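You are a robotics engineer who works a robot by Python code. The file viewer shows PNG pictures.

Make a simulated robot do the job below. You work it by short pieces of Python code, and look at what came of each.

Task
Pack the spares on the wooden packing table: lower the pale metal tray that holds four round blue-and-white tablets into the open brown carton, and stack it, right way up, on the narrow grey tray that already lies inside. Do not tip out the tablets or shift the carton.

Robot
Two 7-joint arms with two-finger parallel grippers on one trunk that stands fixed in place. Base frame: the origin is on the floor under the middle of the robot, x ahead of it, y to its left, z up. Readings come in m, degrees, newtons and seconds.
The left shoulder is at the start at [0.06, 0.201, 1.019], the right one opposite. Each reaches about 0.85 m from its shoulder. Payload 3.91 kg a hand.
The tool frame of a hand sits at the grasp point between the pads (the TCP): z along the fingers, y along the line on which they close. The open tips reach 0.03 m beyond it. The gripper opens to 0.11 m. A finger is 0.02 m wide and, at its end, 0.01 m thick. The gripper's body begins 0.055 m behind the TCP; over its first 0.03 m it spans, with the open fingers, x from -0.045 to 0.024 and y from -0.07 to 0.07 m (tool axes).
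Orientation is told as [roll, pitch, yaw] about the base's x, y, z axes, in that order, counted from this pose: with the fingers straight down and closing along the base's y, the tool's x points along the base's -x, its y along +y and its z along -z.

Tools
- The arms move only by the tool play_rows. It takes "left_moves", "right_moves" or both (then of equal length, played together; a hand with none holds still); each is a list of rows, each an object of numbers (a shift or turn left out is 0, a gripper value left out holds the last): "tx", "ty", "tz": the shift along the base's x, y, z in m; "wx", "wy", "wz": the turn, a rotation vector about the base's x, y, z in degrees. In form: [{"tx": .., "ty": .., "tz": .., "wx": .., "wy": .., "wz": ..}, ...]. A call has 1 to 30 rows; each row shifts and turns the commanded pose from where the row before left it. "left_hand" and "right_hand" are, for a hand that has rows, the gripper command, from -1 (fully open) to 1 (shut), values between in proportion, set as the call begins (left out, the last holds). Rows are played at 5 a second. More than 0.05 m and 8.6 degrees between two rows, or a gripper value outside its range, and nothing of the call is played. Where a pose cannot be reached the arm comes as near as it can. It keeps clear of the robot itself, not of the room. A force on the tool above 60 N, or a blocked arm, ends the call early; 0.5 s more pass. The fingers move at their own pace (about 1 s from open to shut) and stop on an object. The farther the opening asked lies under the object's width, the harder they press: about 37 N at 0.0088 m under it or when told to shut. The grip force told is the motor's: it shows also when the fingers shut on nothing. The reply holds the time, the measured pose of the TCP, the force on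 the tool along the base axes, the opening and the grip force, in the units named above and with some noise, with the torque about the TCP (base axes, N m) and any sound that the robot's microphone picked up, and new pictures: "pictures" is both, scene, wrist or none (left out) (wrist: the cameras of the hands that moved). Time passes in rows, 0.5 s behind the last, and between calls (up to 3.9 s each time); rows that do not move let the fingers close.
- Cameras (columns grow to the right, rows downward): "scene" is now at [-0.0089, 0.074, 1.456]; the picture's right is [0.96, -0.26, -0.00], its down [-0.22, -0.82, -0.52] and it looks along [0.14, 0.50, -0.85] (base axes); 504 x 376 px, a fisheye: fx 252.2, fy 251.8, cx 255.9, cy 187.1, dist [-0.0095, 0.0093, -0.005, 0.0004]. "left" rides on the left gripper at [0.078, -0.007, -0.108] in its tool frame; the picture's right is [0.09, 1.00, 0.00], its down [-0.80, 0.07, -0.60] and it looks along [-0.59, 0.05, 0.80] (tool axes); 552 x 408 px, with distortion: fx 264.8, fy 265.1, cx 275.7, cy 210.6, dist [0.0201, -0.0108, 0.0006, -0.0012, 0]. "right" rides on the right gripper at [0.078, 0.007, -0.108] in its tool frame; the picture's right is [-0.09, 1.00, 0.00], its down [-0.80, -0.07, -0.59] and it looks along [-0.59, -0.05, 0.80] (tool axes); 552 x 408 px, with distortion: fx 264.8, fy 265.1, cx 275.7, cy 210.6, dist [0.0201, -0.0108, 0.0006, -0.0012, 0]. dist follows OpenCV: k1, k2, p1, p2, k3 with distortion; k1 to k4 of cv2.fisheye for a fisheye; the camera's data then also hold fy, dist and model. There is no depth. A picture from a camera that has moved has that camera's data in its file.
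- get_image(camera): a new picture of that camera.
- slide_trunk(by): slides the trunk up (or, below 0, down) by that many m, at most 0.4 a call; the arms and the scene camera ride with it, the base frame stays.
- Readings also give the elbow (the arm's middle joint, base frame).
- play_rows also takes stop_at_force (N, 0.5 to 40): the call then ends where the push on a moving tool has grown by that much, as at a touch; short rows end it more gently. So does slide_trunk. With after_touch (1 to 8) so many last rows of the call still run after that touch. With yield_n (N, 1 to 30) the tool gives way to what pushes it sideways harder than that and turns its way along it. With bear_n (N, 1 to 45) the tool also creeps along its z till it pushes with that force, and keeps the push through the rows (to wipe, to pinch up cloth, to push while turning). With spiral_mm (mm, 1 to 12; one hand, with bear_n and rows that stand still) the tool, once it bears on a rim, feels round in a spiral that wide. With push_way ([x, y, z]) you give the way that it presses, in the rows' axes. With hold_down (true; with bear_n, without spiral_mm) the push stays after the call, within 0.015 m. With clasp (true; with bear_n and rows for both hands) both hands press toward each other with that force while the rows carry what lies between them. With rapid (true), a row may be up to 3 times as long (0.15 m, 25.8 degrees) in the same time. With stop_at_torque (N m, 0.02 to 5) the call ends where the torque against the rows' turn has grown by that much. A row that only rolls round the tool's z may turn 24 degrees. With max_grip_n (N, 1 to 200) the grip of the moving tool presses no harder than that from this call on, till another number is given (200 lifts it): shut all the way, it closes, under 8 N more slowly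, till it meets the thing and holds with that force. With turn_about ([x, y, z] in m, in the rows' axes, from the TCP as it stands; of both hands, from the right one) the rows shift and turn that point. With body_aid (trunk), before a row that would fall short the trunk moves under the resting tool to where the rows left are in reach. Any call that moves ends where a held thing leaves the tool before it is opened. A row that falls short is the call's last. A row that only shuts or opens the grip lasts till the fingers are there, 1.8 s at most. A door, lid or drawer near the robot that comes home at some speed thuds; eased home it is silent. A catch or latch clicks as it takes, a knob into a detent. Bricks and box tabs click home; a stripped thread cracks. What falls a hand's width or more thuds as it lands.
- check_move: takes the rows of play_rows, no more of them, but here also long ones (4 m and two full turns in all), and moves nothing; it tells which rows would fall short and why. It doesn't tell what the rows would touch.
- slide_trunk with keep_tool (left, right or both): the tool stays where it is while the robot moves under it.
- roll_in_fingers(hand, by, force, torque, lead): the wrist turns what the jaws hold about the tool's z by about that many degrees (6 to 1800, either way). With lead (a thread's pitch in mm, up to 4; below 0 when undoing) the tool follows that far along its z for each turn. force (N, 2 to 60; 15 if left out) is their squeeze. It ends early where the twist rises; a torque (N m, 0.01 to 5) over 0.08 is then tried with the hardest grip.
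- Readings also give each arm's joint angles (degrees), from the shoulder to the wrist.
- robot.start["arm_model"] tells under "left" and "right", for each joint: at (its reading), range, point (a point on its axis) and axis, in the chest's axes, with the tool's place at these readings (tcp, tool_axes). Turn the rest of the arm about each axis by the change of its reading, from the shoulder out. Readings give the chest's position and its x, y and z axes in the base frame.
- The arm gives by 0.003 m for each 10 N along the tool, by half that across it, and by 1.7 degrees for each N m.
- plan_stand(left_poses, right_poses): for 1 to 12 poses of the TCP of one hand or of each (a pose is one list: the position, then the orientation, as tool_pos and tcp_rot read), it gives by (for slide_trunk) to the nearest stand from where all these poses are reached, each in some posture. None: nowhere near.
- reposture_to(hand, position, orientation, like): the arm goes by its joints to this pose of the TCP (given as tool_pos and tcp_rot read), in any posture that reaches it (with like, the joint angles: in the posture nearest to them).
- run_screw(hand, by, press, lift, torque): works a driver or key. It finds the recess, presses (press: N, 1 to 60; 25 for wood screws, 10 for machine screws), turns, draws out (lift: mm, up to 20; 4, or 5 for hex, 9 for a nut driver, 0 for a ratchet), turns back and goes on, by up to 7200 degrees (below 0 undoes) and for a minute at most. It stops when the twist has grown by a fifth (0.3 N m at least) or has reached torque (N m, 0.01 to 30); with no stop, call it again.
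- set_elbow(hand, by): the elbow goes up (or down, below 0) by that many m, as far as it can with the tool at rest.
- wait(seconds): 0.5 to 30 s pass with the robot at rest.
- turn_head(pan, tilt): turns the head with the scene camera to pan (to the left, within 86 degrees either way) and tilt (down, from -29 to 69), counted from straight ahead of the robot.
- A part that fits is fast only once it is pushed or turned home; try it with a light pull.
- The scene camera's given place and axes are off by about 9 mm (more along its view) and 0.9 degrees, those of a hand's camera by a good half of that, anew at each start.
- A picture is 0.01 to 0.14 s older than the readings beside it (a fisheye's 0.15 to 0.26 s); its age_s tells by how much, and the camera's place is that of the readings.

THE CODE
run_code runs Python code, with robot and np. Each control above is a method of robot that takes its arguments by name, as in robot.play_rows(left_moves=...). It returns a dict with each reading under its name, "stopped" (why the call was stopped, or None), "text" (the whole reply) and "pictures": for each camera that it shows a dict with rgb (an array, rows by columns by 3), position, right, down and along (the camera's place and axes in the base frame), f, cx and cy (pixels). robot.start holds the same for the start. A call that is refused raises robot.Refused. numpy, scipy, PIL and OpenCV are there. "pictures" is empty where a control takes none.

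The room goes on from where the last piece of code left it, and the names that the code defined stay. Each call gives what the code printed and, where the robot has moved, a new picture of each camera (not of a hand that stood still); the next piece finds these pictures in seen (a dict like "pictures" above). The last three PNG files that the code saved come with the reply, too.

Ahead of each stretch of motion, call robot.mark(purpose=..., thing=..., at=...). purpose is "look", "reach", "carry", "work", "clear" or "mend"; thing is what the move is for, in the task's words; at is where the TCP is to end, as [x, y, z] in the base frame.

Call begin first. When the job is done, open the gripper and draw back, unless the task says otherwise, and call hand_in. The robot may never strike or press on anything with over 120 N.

Request:
begin()

```text
The code runs in /workdir/runs/start0.
clock: 0.0
left_tool_pos: [0.1488, 0.47, 1.1469]
left_tcp_rot: [0.0, 0.0, 0.0]
left_wrist_force: [-0.1, -0.9, -0.2]
left_torque: [0.04, -0.01, -0.02]
left_finger_gap: 0.1102
left_finger_force: 0.1
left_joint angles: [51.0, -23.4, -3.2, 95.6, -12.9, 91.2, -56.2]
left_elbow: [-0.0267, 0.2112, 1.3462]
right_tool_pos: [0.437, 0.0867, 1.0891]
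right_tcp_rot: [0.0, 0.1, 0.0]
right_wrist_force: [0.3, 0.0, -0.1]
right_torque: [-0.01, -0.01, -0.02]
right_finger_gap: 0.11
right_finger_force: 0.0
right_joint angles: [-47.9, 41.9, -7.1, 65.4, -10.0, 86.6, 43.8]
right_elbow: [0.2086, -0.1335, 1.3144]
trunk travel left (down, up): [-0.463, 0.127]
chest position: [0.0002, 0.0014, 1.0179]
chest axes: [[1.0, 0.0004, -0.0009], [-0.0004, 1.0, -0.001], [0.0009, 0.001, 1.0]]
head pan, tilt: [74.8, 58.4]
at 0 s; pictures: scene, right, left
```

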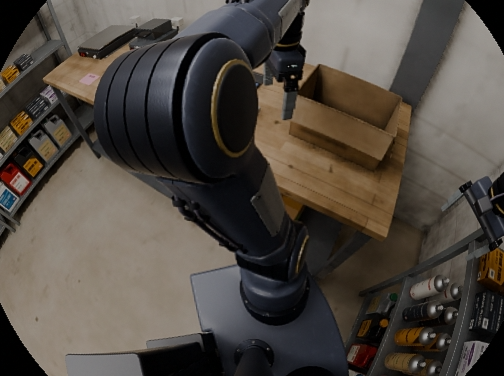

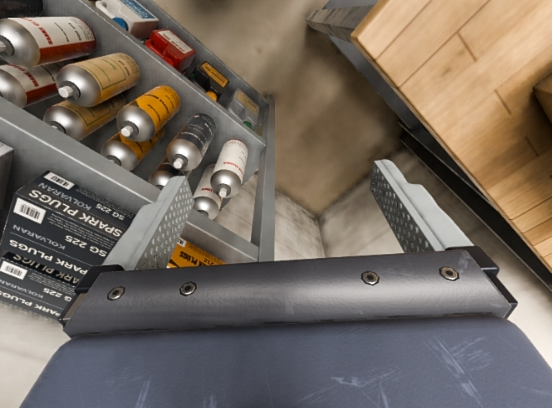

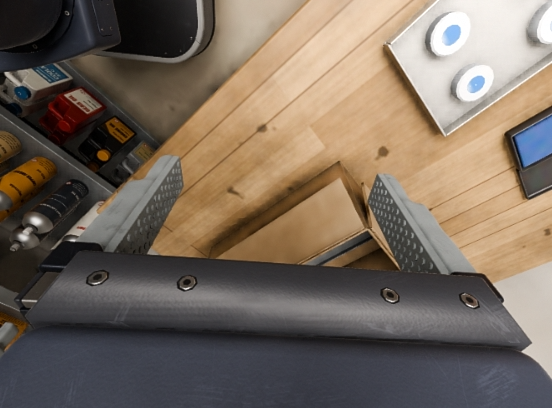

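```python
import numpy as np, cv2, os
from PIL import Image
from scipy.spatial.transform import Rotation as R
np.set_printoptions(precision=4, suppress=True)
S=robot.start
print(S.keys())
for k,v in S['pictures'].items():
    print(k,{a:(b if a!='rgb' else b.shape) for a,b in v.items()})
print(S['arm_model'])
def save(rgb,name,scale=2,crop=None):
    a=np.asarray(rgb)
    if crop: a=a[crop[1]:crop[3],crop[0]:crop[2]]
    Image.fromarray(a.astype(np.uint8)).resize((int(a.shape[1]*scale),int(a.shape[0]*scale)),Image.LANCZOS).save(name)
save(S['pictures']['scene']['rgb'],'s0.png',2.5)
save(S['pictures']['left']['rgb'],'l0.png',2.5)
print(os.getcwd())
```

```text
dict_keys(['stopped', 'text', 'clock', 'left_tool_pos', 'left_tcp_rot', 'left_wrist_force', 'left_torque', 'left_finger_gap', 'left_finger_force', 'left_joint angles', 'left_elbow', 'right_tool_pos', 'right_tcp_rot', 'right_wrist_force', 'right_torque', 'right_finger_gap', 'right_finger_force', 'right_joint angles', 'right_elbow', 'trunk travel left (down, up)', 'chest position', 'chest axes', 'head pan, tilt', 'pictures', 'arm_model'])
scene {'position': array([-0.0089,  0.074 ,  1.456 ]), 'right': array([ 0.965 , -0.2621, -0.0006]), 'down': array([-0.2238, -0.8226, -0.5227]), 'along': array([ 0.1365,  0.5045, -0.8525]), 'f': 252.2, 'cx': 255.9, 'cy': 187.1, 'fy': 251.8, 'dist': array([-0.0095,  0.0093, -0.005 ,  0.0004]), 'model': 'fisheye', 'age_s': 0.213, 'rgb': (376, 504, 3)}
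right {'position': array([0.3585, 0.0931, 1.1984]), 'right': array([ 0.0865,  0.9962, -0.001 ]), 'down': array([ 0.8012, -0.069 ,  0.5943]), 'along': array([ 0.592 , -0.0523, -0.8042]), 'f': 264.8, 'cx': 275.7, 'cy': 210.6, 'fy': 265.1, 'dist': array([ 0.0201, -0.0108,  0.0006, -0.0012,  0.    ]), 'model': 'radial', 'age_s': 0.033, 'rgb': (408, 552, 3)}
left {'position': array([0.0723, 0.4633, 1.2554]), 'right': array([-0.0898,  0.996 , -0.0023]), 'down': array([0.8019, 0.0736, 0.593 ]), 'along': array([ 0.5907,  0.0514, -0.8052]), 'f': 264.8, 'cx': 275.7, 'cy': 210.6, 'fy': 265.1, 'dist': array([ 0.0201, -0.0108,  0.0006, -0.0012,  0.    ]), 'model': 'radial', 'age_s': 0.043, 'rgb': (408, 552, 3)}
{'left': {'at': [50.95, -23.37, -3.2, 95.64, -12.88, 91.16, -56.21], 'range': [[-129.0, 129.0], [-84.0, 118.0], [-147.0, 147.0], [2.0, 152.0], [-164.0, 164.0], [-115.0, 115.0], [-172.0, 172.0]], 'point': [[0.0592, 0.1453, -0.1508], [0.059, 0.2003, 0.0005], [0.0336, 0.2028, 0.0986], [-0.0257, 0.2086, 0.3276], [0.0298, 0.2916, 0.3297], [0.1477, 0.4678, 0.3343], [0.1478, 0.4679, 0.2643]], 'axis': [[-0.0009, 0.3419, 0.9397], [-0.7764, 0.592, -0.2161], [0.2508, -0.0244, -0.9678], [-0.8075, 0.5461, -0.223], [-0.556, -0.8309, -0.0215], [-0.8311, 0.5561, -0.0002], [-0.0009, -0.001, 1.0]], 'slides': [False, False, False, False, False, False, False], 'tcp': [0.1479, 0.468, 0.1293], 'tool_axes': [[-1.0, 0.0, -0.0009], [0.0, 1.0, 0.001], [0.0009, 0.001, -1.0]]}, 'right': {'at': [-47.86, 41.86, -7.08, 65.41, -10.04, 86.63, 43.79], 'range': [[-129.0, 129.0], [-84.0, 118.0], [-147.0, 147.0], [2.0, 152.0], [-164.0, 164.0], [-115.0, 115.0], [-172.0, 172.0]], 'point': [[0.0592, -0.1471, -0.1511], [0.059, -0.2025, 0.0001], [0.1043, -0.1813, 0.0883], [0.2101, -0.132, 0.2941], [0.282, -0.063, 0.2884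], [0.4348, 0.0837, 0.2762], [0.4349, 0.0838, 0.2062]], 'axis': [[0.0009, 0.3439, -0.939], [-0.7418, 0.63, 0.23], [0.4468, 0.2085, 0.87], [-0.6745, 0.7174, 0.1745], [0.7203, 0.6913, -0.0574], [-0.6924, 0.7215, 0.0004], [0.0008, 0.0013, -1.0]], 'slides': [False, False, False, False, False, False, False], 'tcp': [0.435, 0.0839, 0.0712], 'tool_axes': [[-1.0, -0.0006, -0.0008], [-0.0006, 1.0, 0.0013], [0.0008, 0.0013, -1.0]]}}
/workdir/runs/start0
at 0 s; pictures: s0.png, l0.png
```

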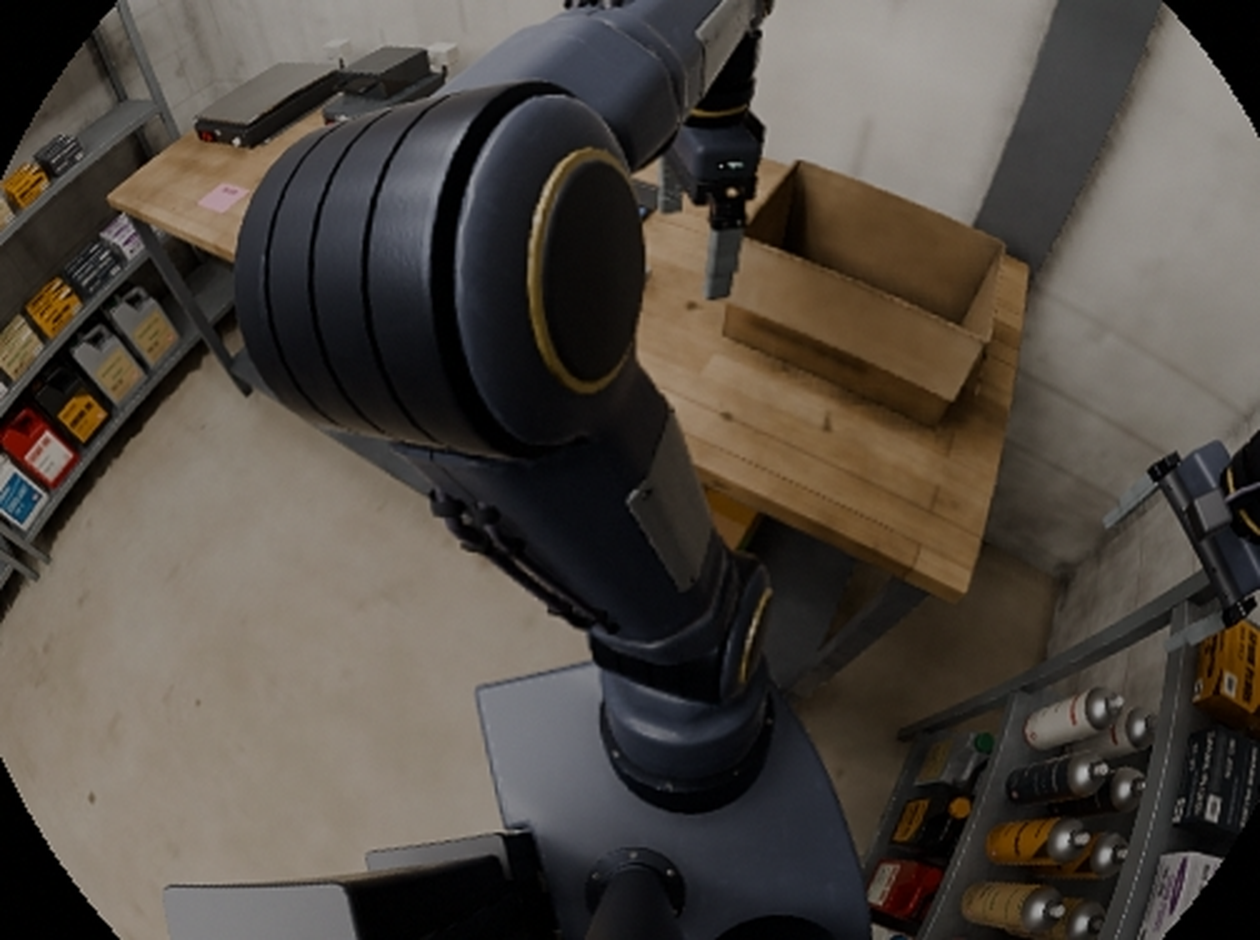

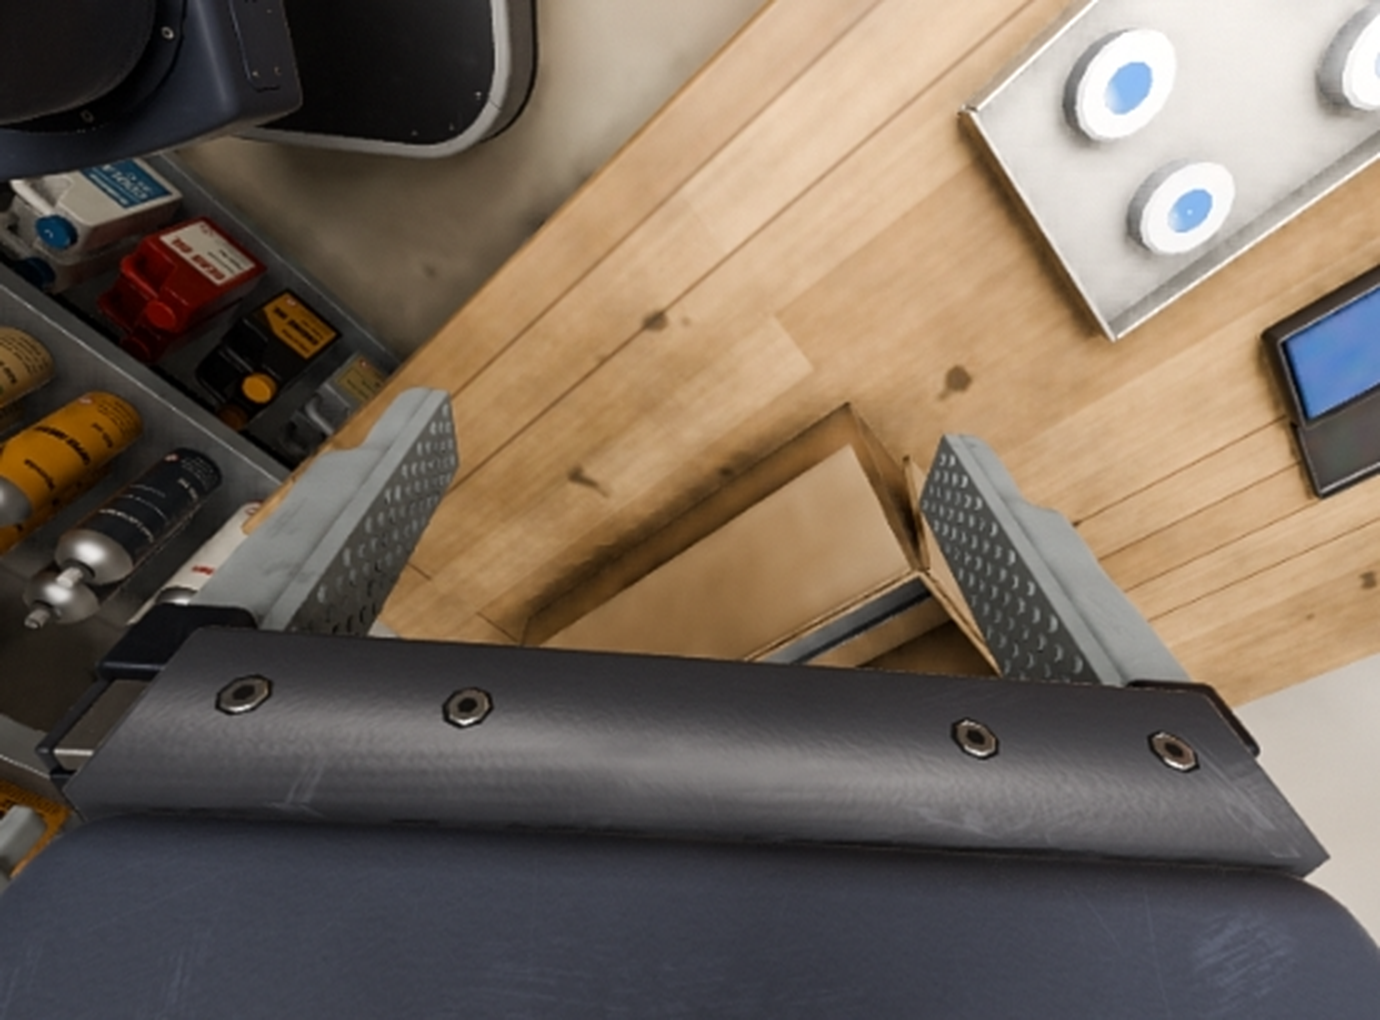

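```python
def ray(cam,uv):
    K=np.array([[cam['f'],0,cam['cx']],[0,cam.get('fy',cam['f']),cam['cy']],[0,0,1.]])
    p=np.array(uv,float).reshape(-1,1,2)
    if cam.get('model')=='fisheye': n=cv2.fisheye.undistortPoints(p,K,np.array(cam['dist'],float))
    else: n=cv2.undistortPoints(p,K,np.array(cam['dist'],float))
    n=n.reshape(-1,2)
    d=n[:,:1]*cam['right']+n[:,1:]*cam['down']+cam['along']
    d/=np.linalg.norm(d,axis=1,keepdims=True)
    return d[0] if len(d)==1 else d
def proj(cam,P):
    P=np.array(P,float).reshape(-1,3)-cam['position']
    Q=np.stack([P@cam['right'],P@cam['down'],P@cam['along']],1)
    K=np.array([[cam['f'],0,cam['cx']],[0,cam.get('fy',cam['f']),cam['cy']],[0,0,1.]])
    if cam.get('model')=='fisheye': uv,_=cv2.fisheye.projectPoints(Q.reshape(-1,1,3),np.zeros(3),np.zeros(3),K,np.array(cam['dist'],float))
    else: uv,_=cv2.projectPoints(Q,np.zeros(3),np.zeros(3),K,np.array(cam['dist'],float))
    return uv.reshape(-1,2)
def onz(cam,uv,z):
    d=ray(cam,uv); return cam['position']+d*(z-cam['position'][2])/d[2]
def tri(obs):
    A=np.zeros((3,3));b=np.zeros(3)
    for c,uv in obs:
        d=ray(c,uv);M=np.eye(3)-np.outer(d,d);A+=M;b+=M@c['position']
    P=np.linalg.solve(A,b)
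    return P,[round(float(np.linalg.norm(np.cross(P-c['position'],ray(c,uv)))),4) for c,uv in obs]
def px(u,v,s=2.5,o=(0,0)): return ((u+.5)/s-.5+o[0],(v+.5)/s-.5+o[1])
s0=S['pictures']['scene'];l0=S['pictures']['left'];r0=S['pictures']['right']
for n,a,b in [('knot1',(957,380),(692,305)),('knot2',(655,320),(727,415)),('knot3',(580,478),(827,422)),('cb1',(848,403),(724,335)),('cb2',(523,643),(937,425)),('rim corner',(922,572),(745,237))]:
    print(n,tri([(l0,px(*a)),(s0,px(*b))]))
print('table corner', tri([(r0,(352,37)),(s0,px(966,592))]))
save(s0['rgb'],'s0c.png',6,(250,40,430,200))
save(l0['rgb'],'l0c.png',5,(340,0,552,210))
save(l0['rgb'],'l0d.png',6,(250,140,440,290))
```

```text
knot1 (array([0.215 , 0.6325, 0.8899]), [0.0038, 0.0038])
knot2 (array([0.1979, 0.4544, 0.8865]), [0.0027, 0.0027])
knot3 (array([0.3037, 0.4123, 0.8928]), [0.0016, 0.0016])
cb1 (array([0.2372, 0.5733, 0.8872]), [0.003, 0.003])
cb2 (array([0.4359, 0.3703, 0.9069]), [0.0074, 0.0074])
rim corner (array([0.2463, 0.5784, 1.0366]), [0.0009, 0.0009])
table corner (array([0.3857, 0.1758, 0.8623]), [0.004, 0.004])
at 0 s; pictures: s0c.png, l0c.png, l0d.png
```

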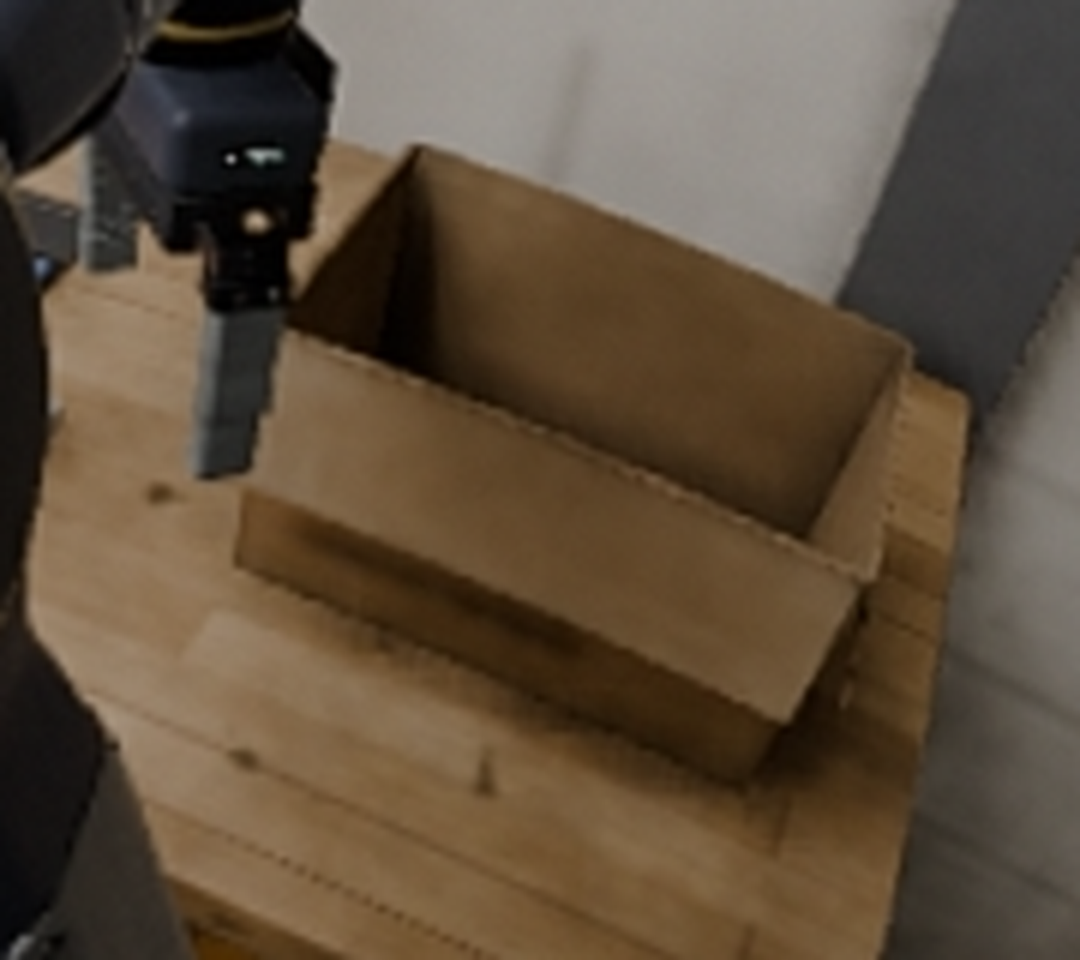

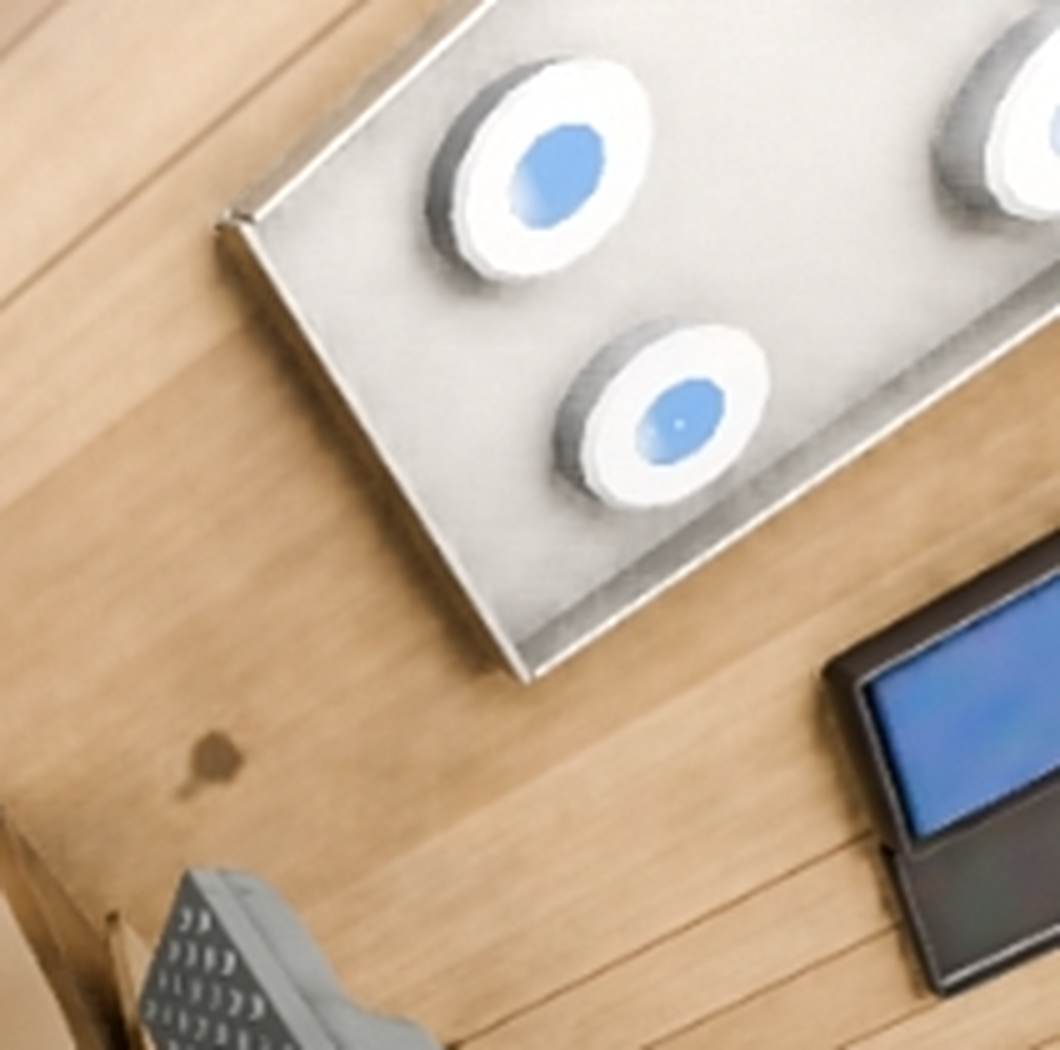

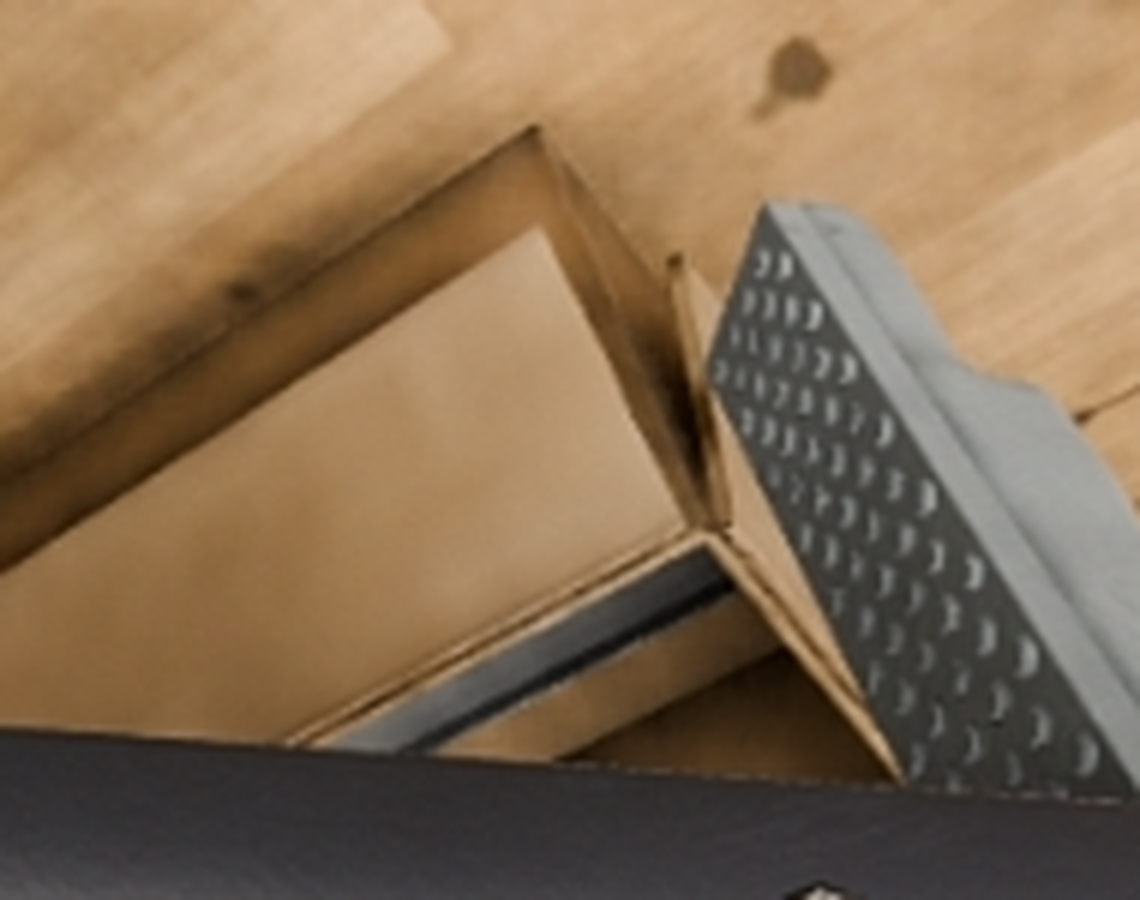

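```python
for z in (1.02,1.035):
  print(z,[onz(s0,px(*p,6,(250,40)),z) for p in [(290,325),(418,148),(910,347),(868,577)]], onz(l0,px(705,535,6,(250,140)),z))
print([onz(s0,px(*p,6,(250,40)),0.888) for p in [(236,565),(748,785),(968,400)]], onz(l0,px(533,128,6,(250,140)),0.888),onz(l0,px(523,643),0.888))
for z in (0.9,0.91):
  print([onz(l0,px(*p,5,(340,0)),z) for p in [(238,222),(528,682),(492,0),(1060,303),(558,175),(680,420),(1095,115)]])
def topview(cam,z,x0,x1,y0,y1,res=0.001):
    xs=np.arange(x0,x1,res);ys=np.arange(y1,y0,-res)
    X,Y=np.meshgrid(xs,ys);P=np.stack([X.ravel(),Y.ravel(),np.full(X.size,z)],1)
    uv=proj(cam,P).astype(np.float32)
    Q=P-cam['position'];c=(Q@cam['along'])/np.linalg.norm(Q,axis=1)
    uv[c<(0.1 if cam['model']=='fisheye' else 0.55)]=-10
    im=cv2.remap(np.ascontiguousarray(cam['rgb']).astype(np.uint8),uv[:,0].reshape(X.shape),uv[:,1].reshape(X.shape),cv2.INTER_CUBIC)
    for x in np.arange(np.ceil(x0*10)/10,x1,0.1):
        i=int(round((x-x0)/res));cv2.line(im,(i,0),(i,im.shape[0]),(0,255,0),1);cv2.putText(im,'%.1f'%x,(i+2,12),0,.4,(255,0,0))
    for y in np.arange(np.ceil(y0*10)/10,y1,0.1):
        j=int(round((y1-y)/res));cv2.line(im,(0,j),(im.shape[1],j),(0,255,0),1);cv2.putText(im,'%.1f'%y,(2,j-2),0,.4,(255,0,0))
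    return im
save(topview(l0,0.888,-0.3,0.8,0.1,1.1),'t1.png',1)
save(topview(s0,0.888,-0.3,0.8,0.1,1.1),'t2.png',1)
```

```text
1.02 [array([0.2572, 0.6006, 1.02  ]), array([0.3975, 0.7492, 1.02  ]), array([0.6093, 0.5396, 1.02  ]), array([0.4615, 0.3908, 1.02  ])] [0.2613 0.5862 1.02  ]
1.035 [array([0.2481, 0.5825, 1.035 ]), array([0.3835, 0.726 , 1.035 ]), array([0.588 , 0.5235, 1.035 ]), array([0.4453, 0.3799, 1.035 ])] [0.2492 0.5784 1.035 ]
[array([0.2323, 0.5714, 0.888 ]), array([0.4396, 0.3737, 0.888 ]), array([0.8086, 0.6224, 0.888 ])] [0.2403 0.5729 0.888 ] [0.4667 0.3657 0.888 ]
[array([0.088, 0.591, 0.9  ]), array([0.1851, 0.7064, 0.9   ]), array([0.0449, 0.6306, 0.9   ]), array([0.0858, 0.7882, 0.9   ]), array([0.073 , 0.6589, 0.9   ]), array([0.1184, 0.7126, 0.9   ]), array([0.0507, 0.7713, 0.9   ])]
[array([0.0875, 0.5874, 0.91  ]), array([0.1819, 0.6996, 0.91  ]), array([0.0456, 0.6259, 0.91  ]), array([0.0854, 0.7791, 0.91  ]), array([0.073 , 0.6534, 0.91  ]), array([0.1171, 0.7056, 0.91  ]), array([0.0513, 0.7626, 0.91  ])]
at 0 s; pictures: t1.png, t2.png
```

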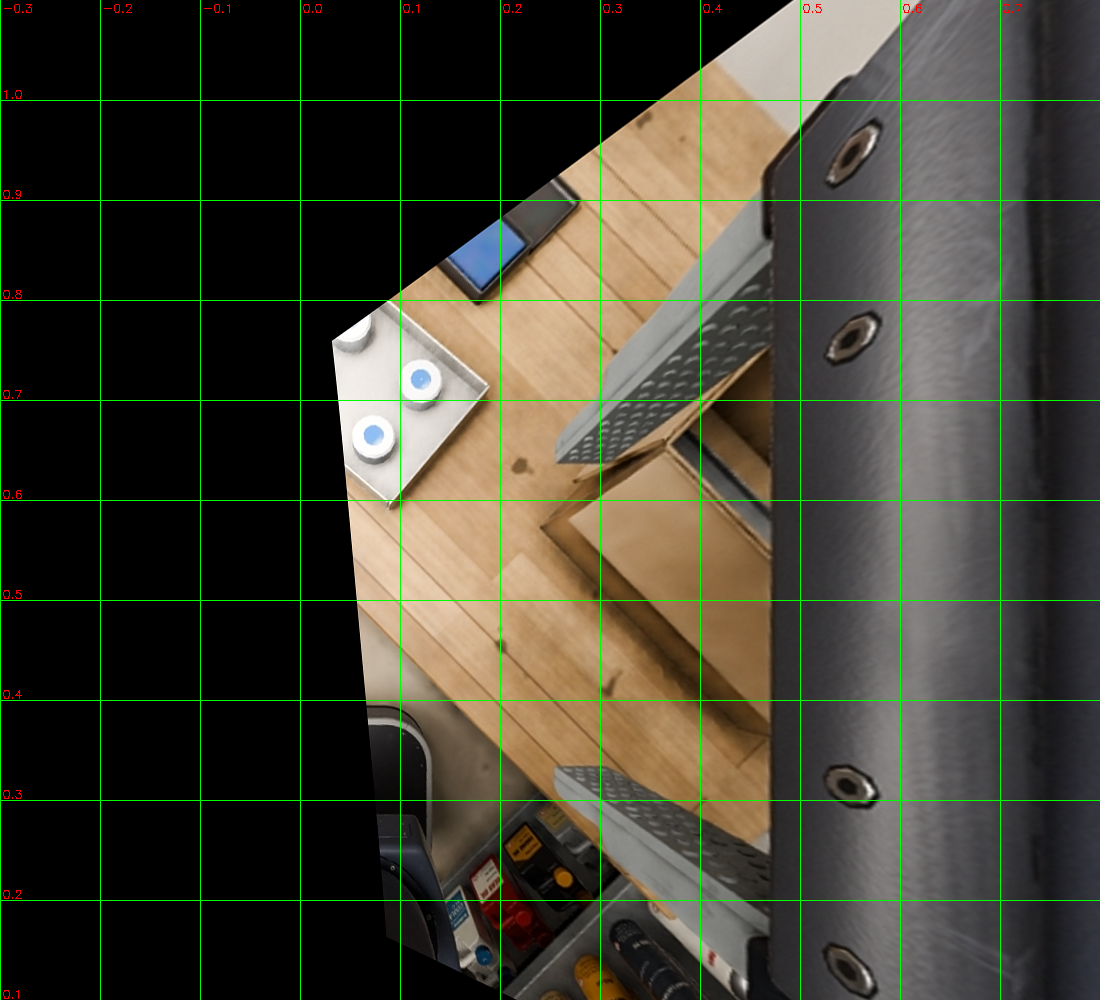

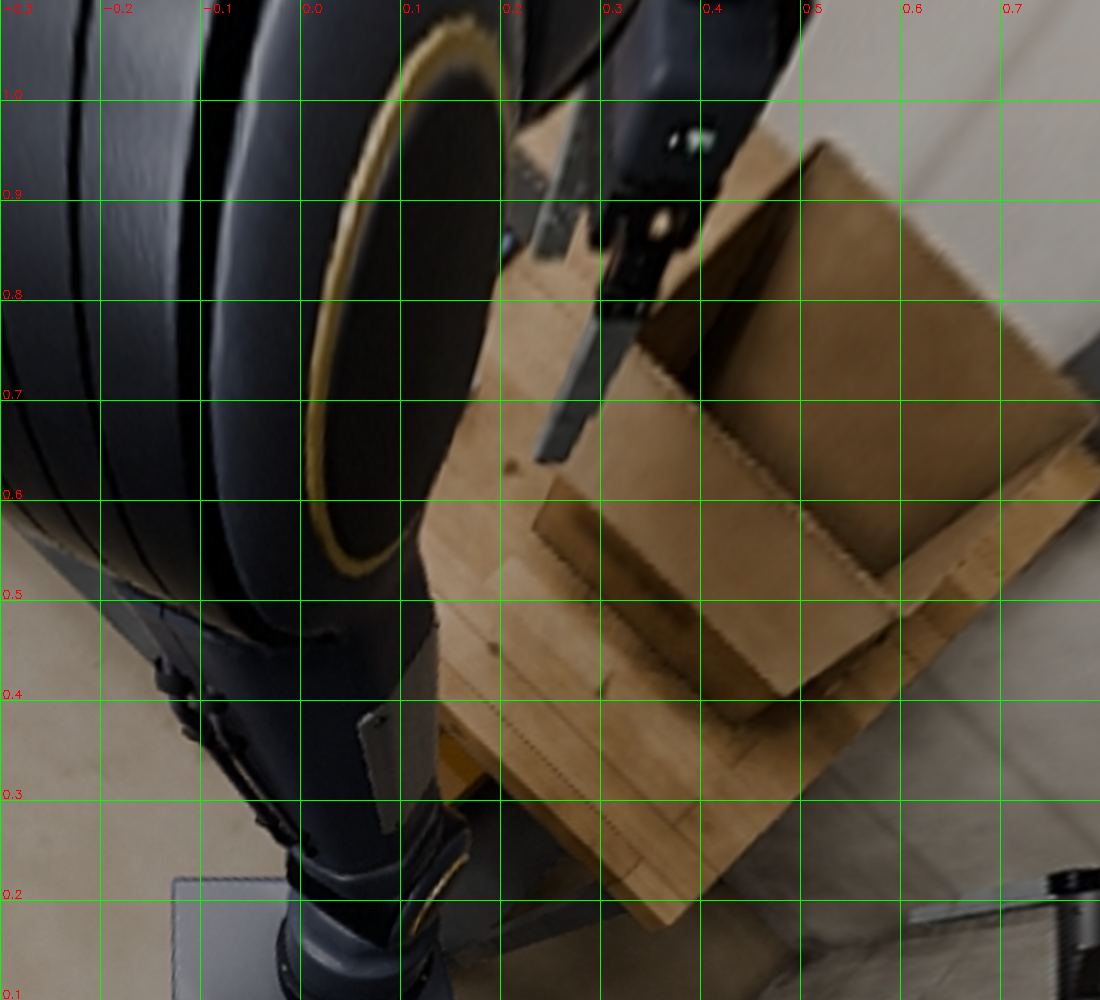

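```python
R0=np.diag([-1.,1,-1])
def Rtool(rpy): return R.from_euler('xyz',rpy,degrees=True).as_matrix()@R0
def rpy_of(M): return R.from_matrix(M@R0.T).as_euler('xyz',degrees=True)
Rt=Rtool(S['left_tcp_rot']);pt=np.array(S['left_tool_pos'])
lt=dict(l0);lt['position']=Rt.T@(l0['position']-pt)
for k in('right','down','along'): lt[k]=Rt.T@l0[k]
print(lt['position'])
def onx(cam,uv,x):
    d=ray(cam,uv); return cam['position']+d*(x-cam['position'][0])/d[0]
for n,p in [('bar front L',(195,630)),('bar front R',(1200,690)),('bar back L',(62,790)),('bar back R',(1330,857)),('bar back R2',(1308,876)),('house L',(130,815)),('house L2',(0,880)),('house R',(1380,950)),('carriage L',(38,748)),('carr L2',(103,665)),('carr R',(1260,745))]:
    print(n,onx(lt,px(*p),0.024),onx(lt,px(*p),0.018))
save(s0['rgb'],'a.png',8,(240,0,340,130))
save(s0['rgb'],'b.png',8,(420,160,504,280))
save(r0['rgb'],'c.png',2.5)
```

```text
[ 0.0765 -0.0067 -0.1085]
bar front L [ 0.024  -0.0521 -0.0605] [ 0.018  -0.0573 -0.055 ]
bar front R [ 0.024   0.0542 -0.06  ] [ 0.018   0.0612 -0.0545]
bar back L [ 0.024  -0.052  -0.0782] [ 0.018  -0.0571 -0.0747]
bar back R [ 0.024   0.0543 -0.0785] [ 0.018   0.0612 -0.075 ]
bar back R2 [ 0.024   0.0508 -0.0803] [ 0.018   0.0574 -0.077 ]
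house L [ 0.024  -0.0456 -0.0799] [ 0.018  -0.0501 -0.0767]
house L2 [ 0.024  -0.0512 -0.0852] [ 0.018  -0.0562 -0.0825]
house R [ 0.024   0.0525 -0.086 ] [ 0.018   0.0592 -0.0834]
carriage L [ 0.024  -0.0565 -0.0746] [ 0.018  -0.0622 -0.0707]
carr L2 [ 0.024  -0.0574 -0.0656] [ 0.018  -0.0632 -0.0607]
carr R [ 0.024   0.0561 -0.0669] [ 0.018   0.0633 -0.0621]
at 0 s; pictures: a.png, b.png, c.png
```

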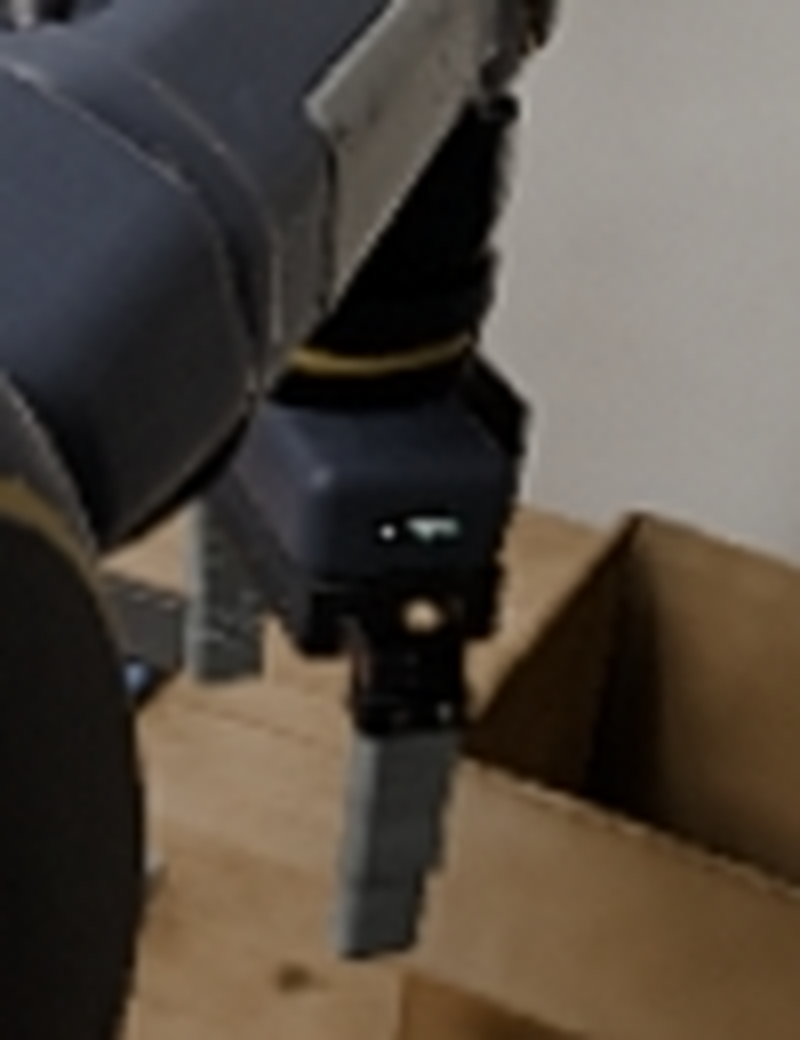

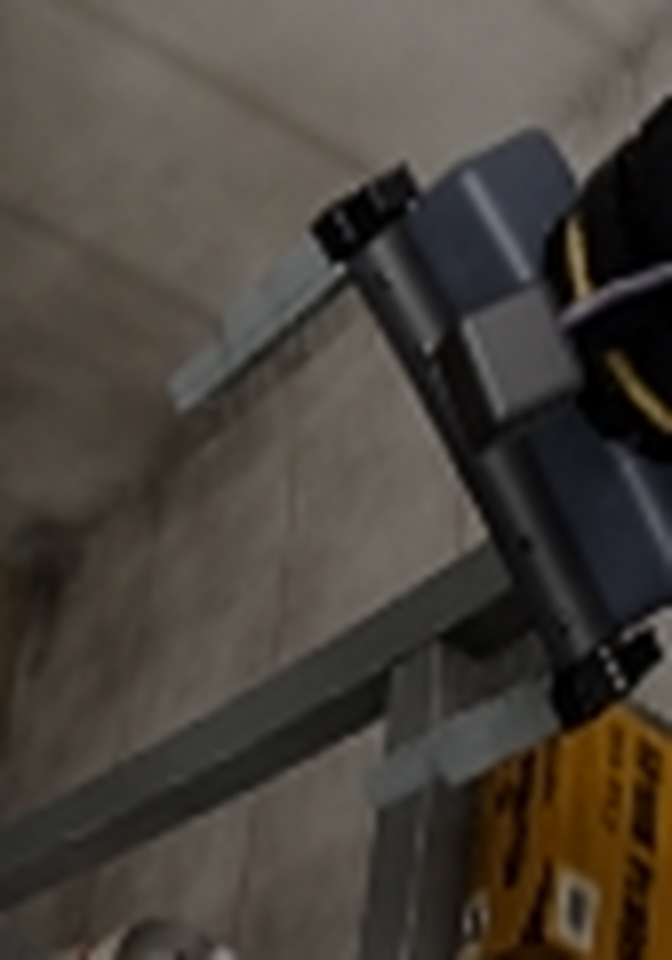

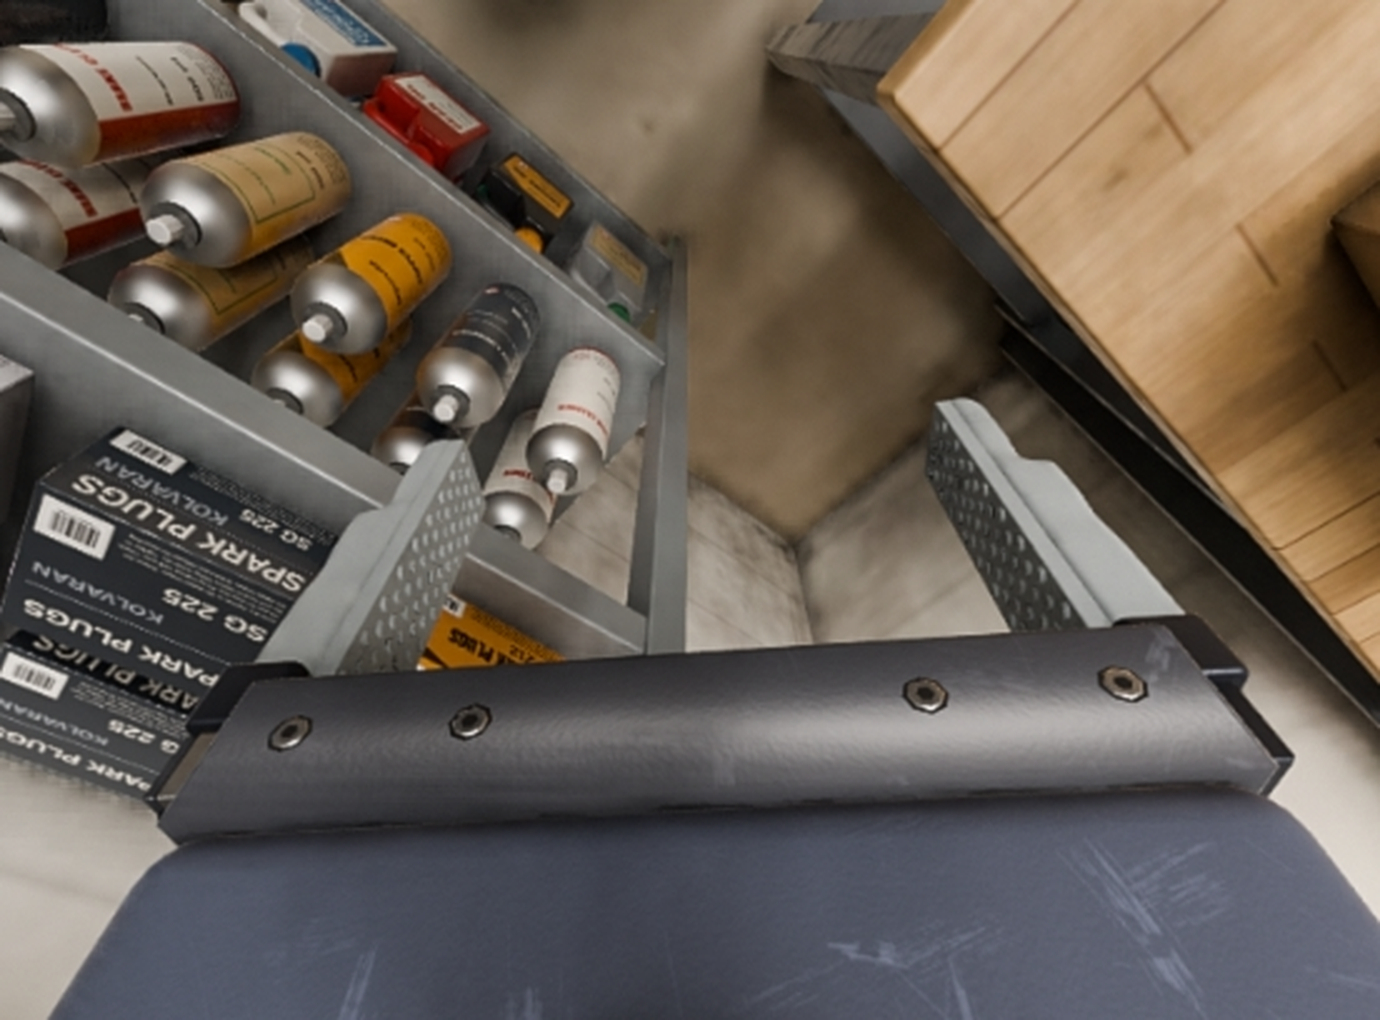

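```python
last=S
def pose(r=None):
    r=r or last
    return np.array(r['left_tool_pos']),Rtool(r['left_tcp_rot'])
def rows_from(Ps,Ms):
    out=[]
    for i in range(1,len(Ps)):
        d=Ps[i]-Ps[i-1];w=R.from_matrix(Ms[i]@Ms[i-1].T).as_rotvec(degrees=True)
        out.append(dict(tx=float(d[0]),ty=float(d[1]),tz=float(d[2]),wx=float(w[0]),wy=float(w[1]),wz=float(w[2])))
    return out
def ease(n): 
    t=np.linspace(0,1,n+1); return (1-np.cos(np.pi*t))/2
def line_rows(p1,M1,n,p0=None,M0=None):
    if p0 is None: p0,M0=pose()
    w=R.from_matrix(M1@M0.T).as_rotvec()
    s=ease(n)
    return rows_from([p0+(np.array(p1)-p0)*k for k in s],[R.from_rotvec(w*k).as_matrix()@M0 for k in s])
def brief(r):
    for k in ('stopped','clock','left_tool_pos','left_tcp_rot','left_wrist_force','left_torque','left_finger_gap','left_finger_force','left_joint angles','left_elbow','chest position'): print(k,r.get(k))
rows=line_rows([0.368,0.587,1.15],Rtool([0,0,45]),10)
print(robot.check_move(left_moves=rows)['text'])
Ps=[pose()[0]]+[np.array(p) for p in ([0.368,0.587,1.15],[0.135,0.643,1.12],[0.135,0.643,0.925],[0.135,0.643,1.11],[0.47,0.5,1.11],[0.47,0.5,0.95])]
Ms=[pose()[1]]+[Rtool([0,0,y]) for y in (45,50,50,50,45,45)]
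print(robot.check_move(left_moves=rows_from(Ps,Ms))['text'])
```

```text
every row is in reach
every row is in reach
at 0 s; pictures: scene
```

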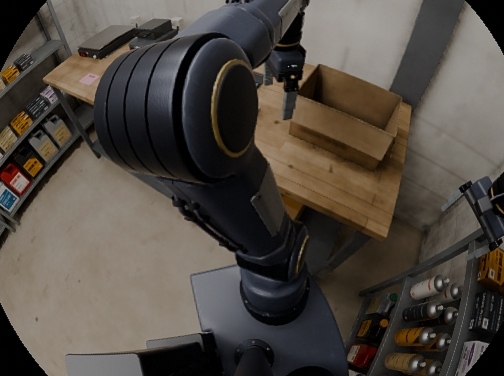

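```python
robot.mark(purpose="look",thing="narrow grey tray inside the open brown carton",at=[0.368,0.587,1.15])
last=robot.play_rows(left_moves=rows,pictures='both')
brief(last)
st1=last
l1=last['pictures']['left'];s1=last['pictures']['scene']
save(l1['rgb'],'l1.png',2.5);save(s1['rgb'],'s1.png',2.5)
```

```text
stopped None
clock 3.1
left_tool_pos [0.3683, 0.5875, 1.1528]
left_tcp_rot [-0.1, -0.1, 45.0]
left_wrist_force [0.2, -0.1, -0.3]
left_torque [0.02, -0.01, -0.01]
left_finger_gap 0.1102
left_finger_force 0.1
left_joint angles [43.4, 18.8, 8.2, 46.6, -19.0, 101.8, 2.8]
left_elbow [0.1382, 0.3804, 1.2939]
chest position [0.001, 0.0015, 1.0199]
at 3 s; pictures: scene, left, l1.png, s1.png
```

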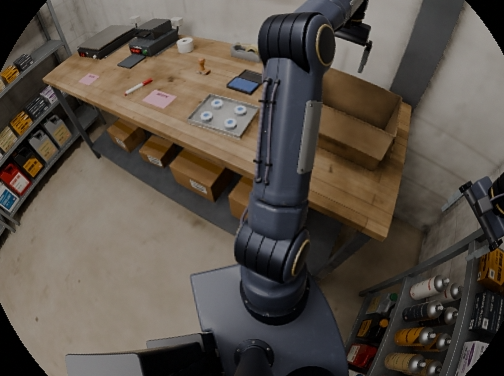

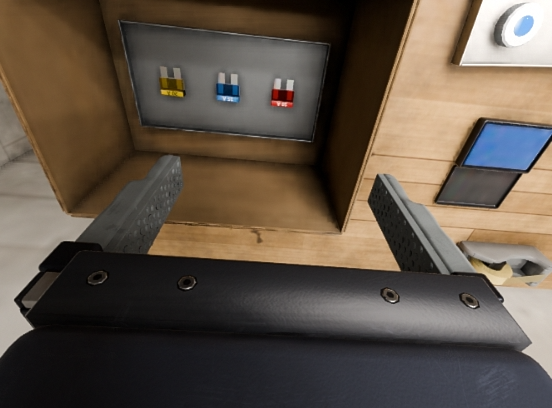

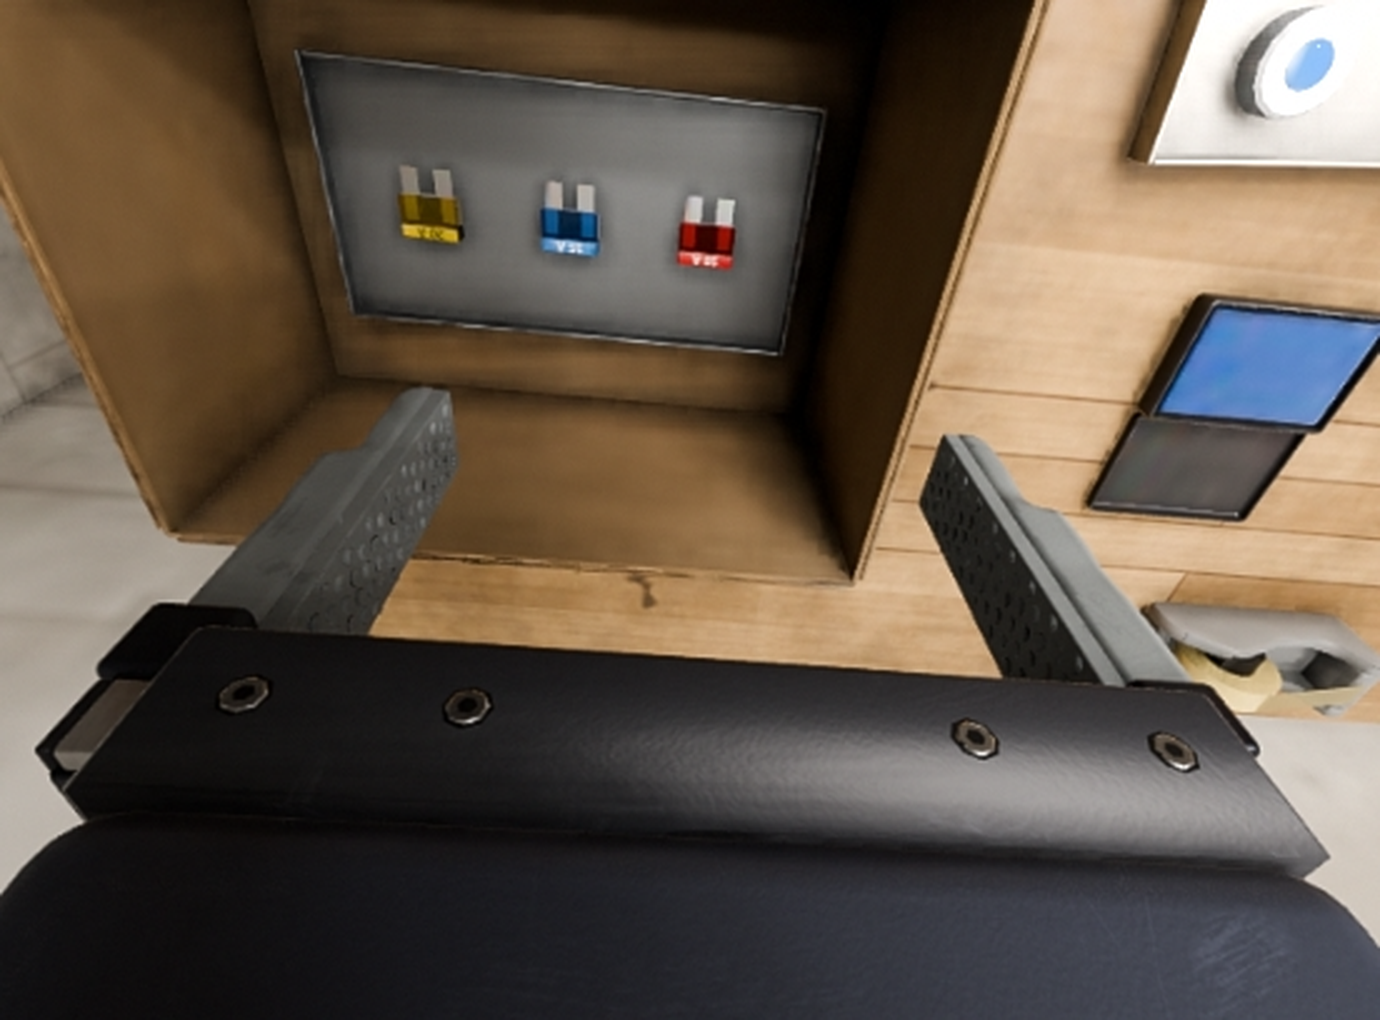

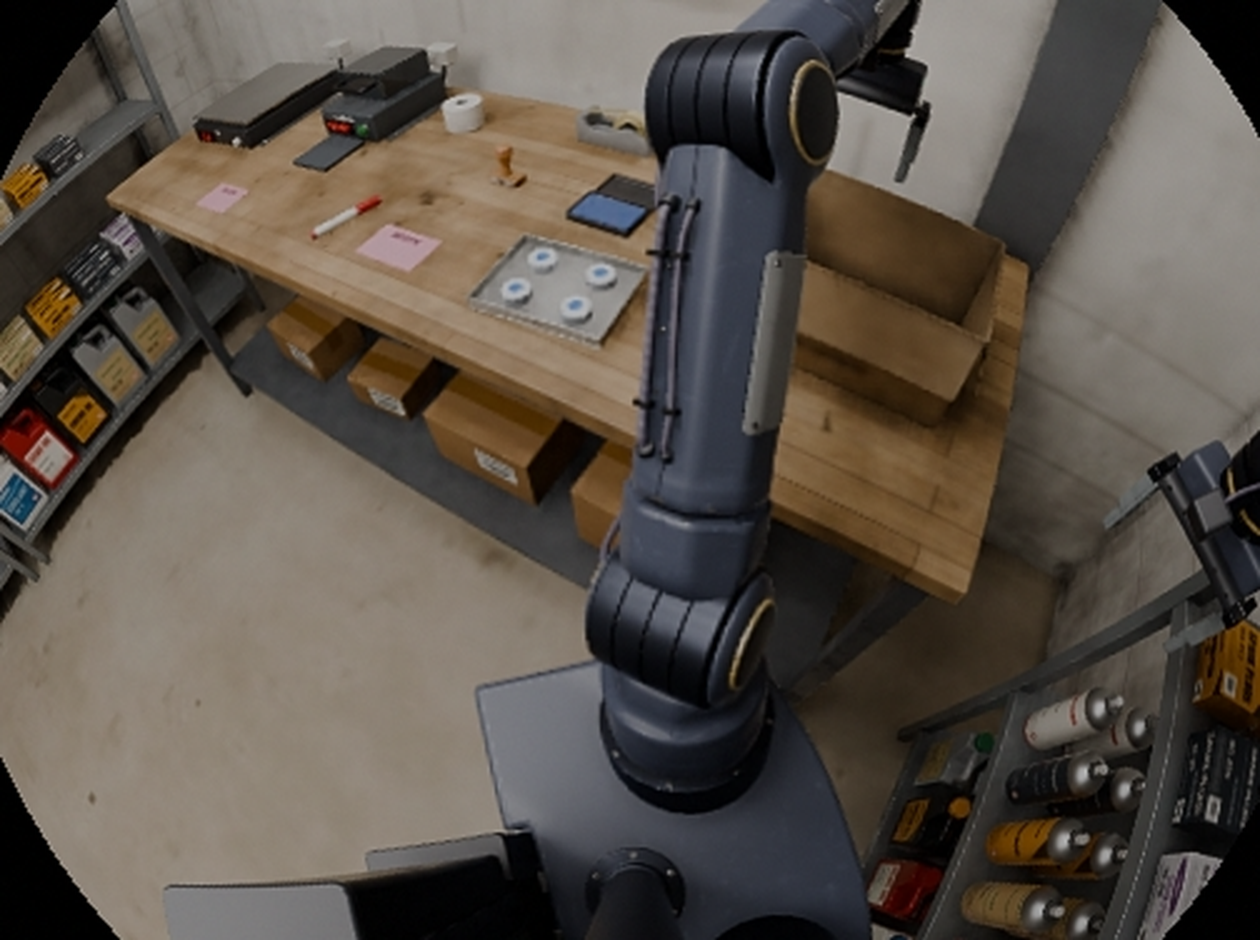

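```python
def gam(a,g=0.6): return (255*(np.asarray(a)/255.)**g).astype(np.uint8)
save(gam(l1['rgb']),'a.png',6,(100,0,240,170))
save(gam(l1['rgb']),'b.png',5,(260,0,440,250))
save(l1['rgb'],'c.png',5,(412,0,552,220))
```

```text
at 3 s; pictures: a.png, b.png, c.png
```

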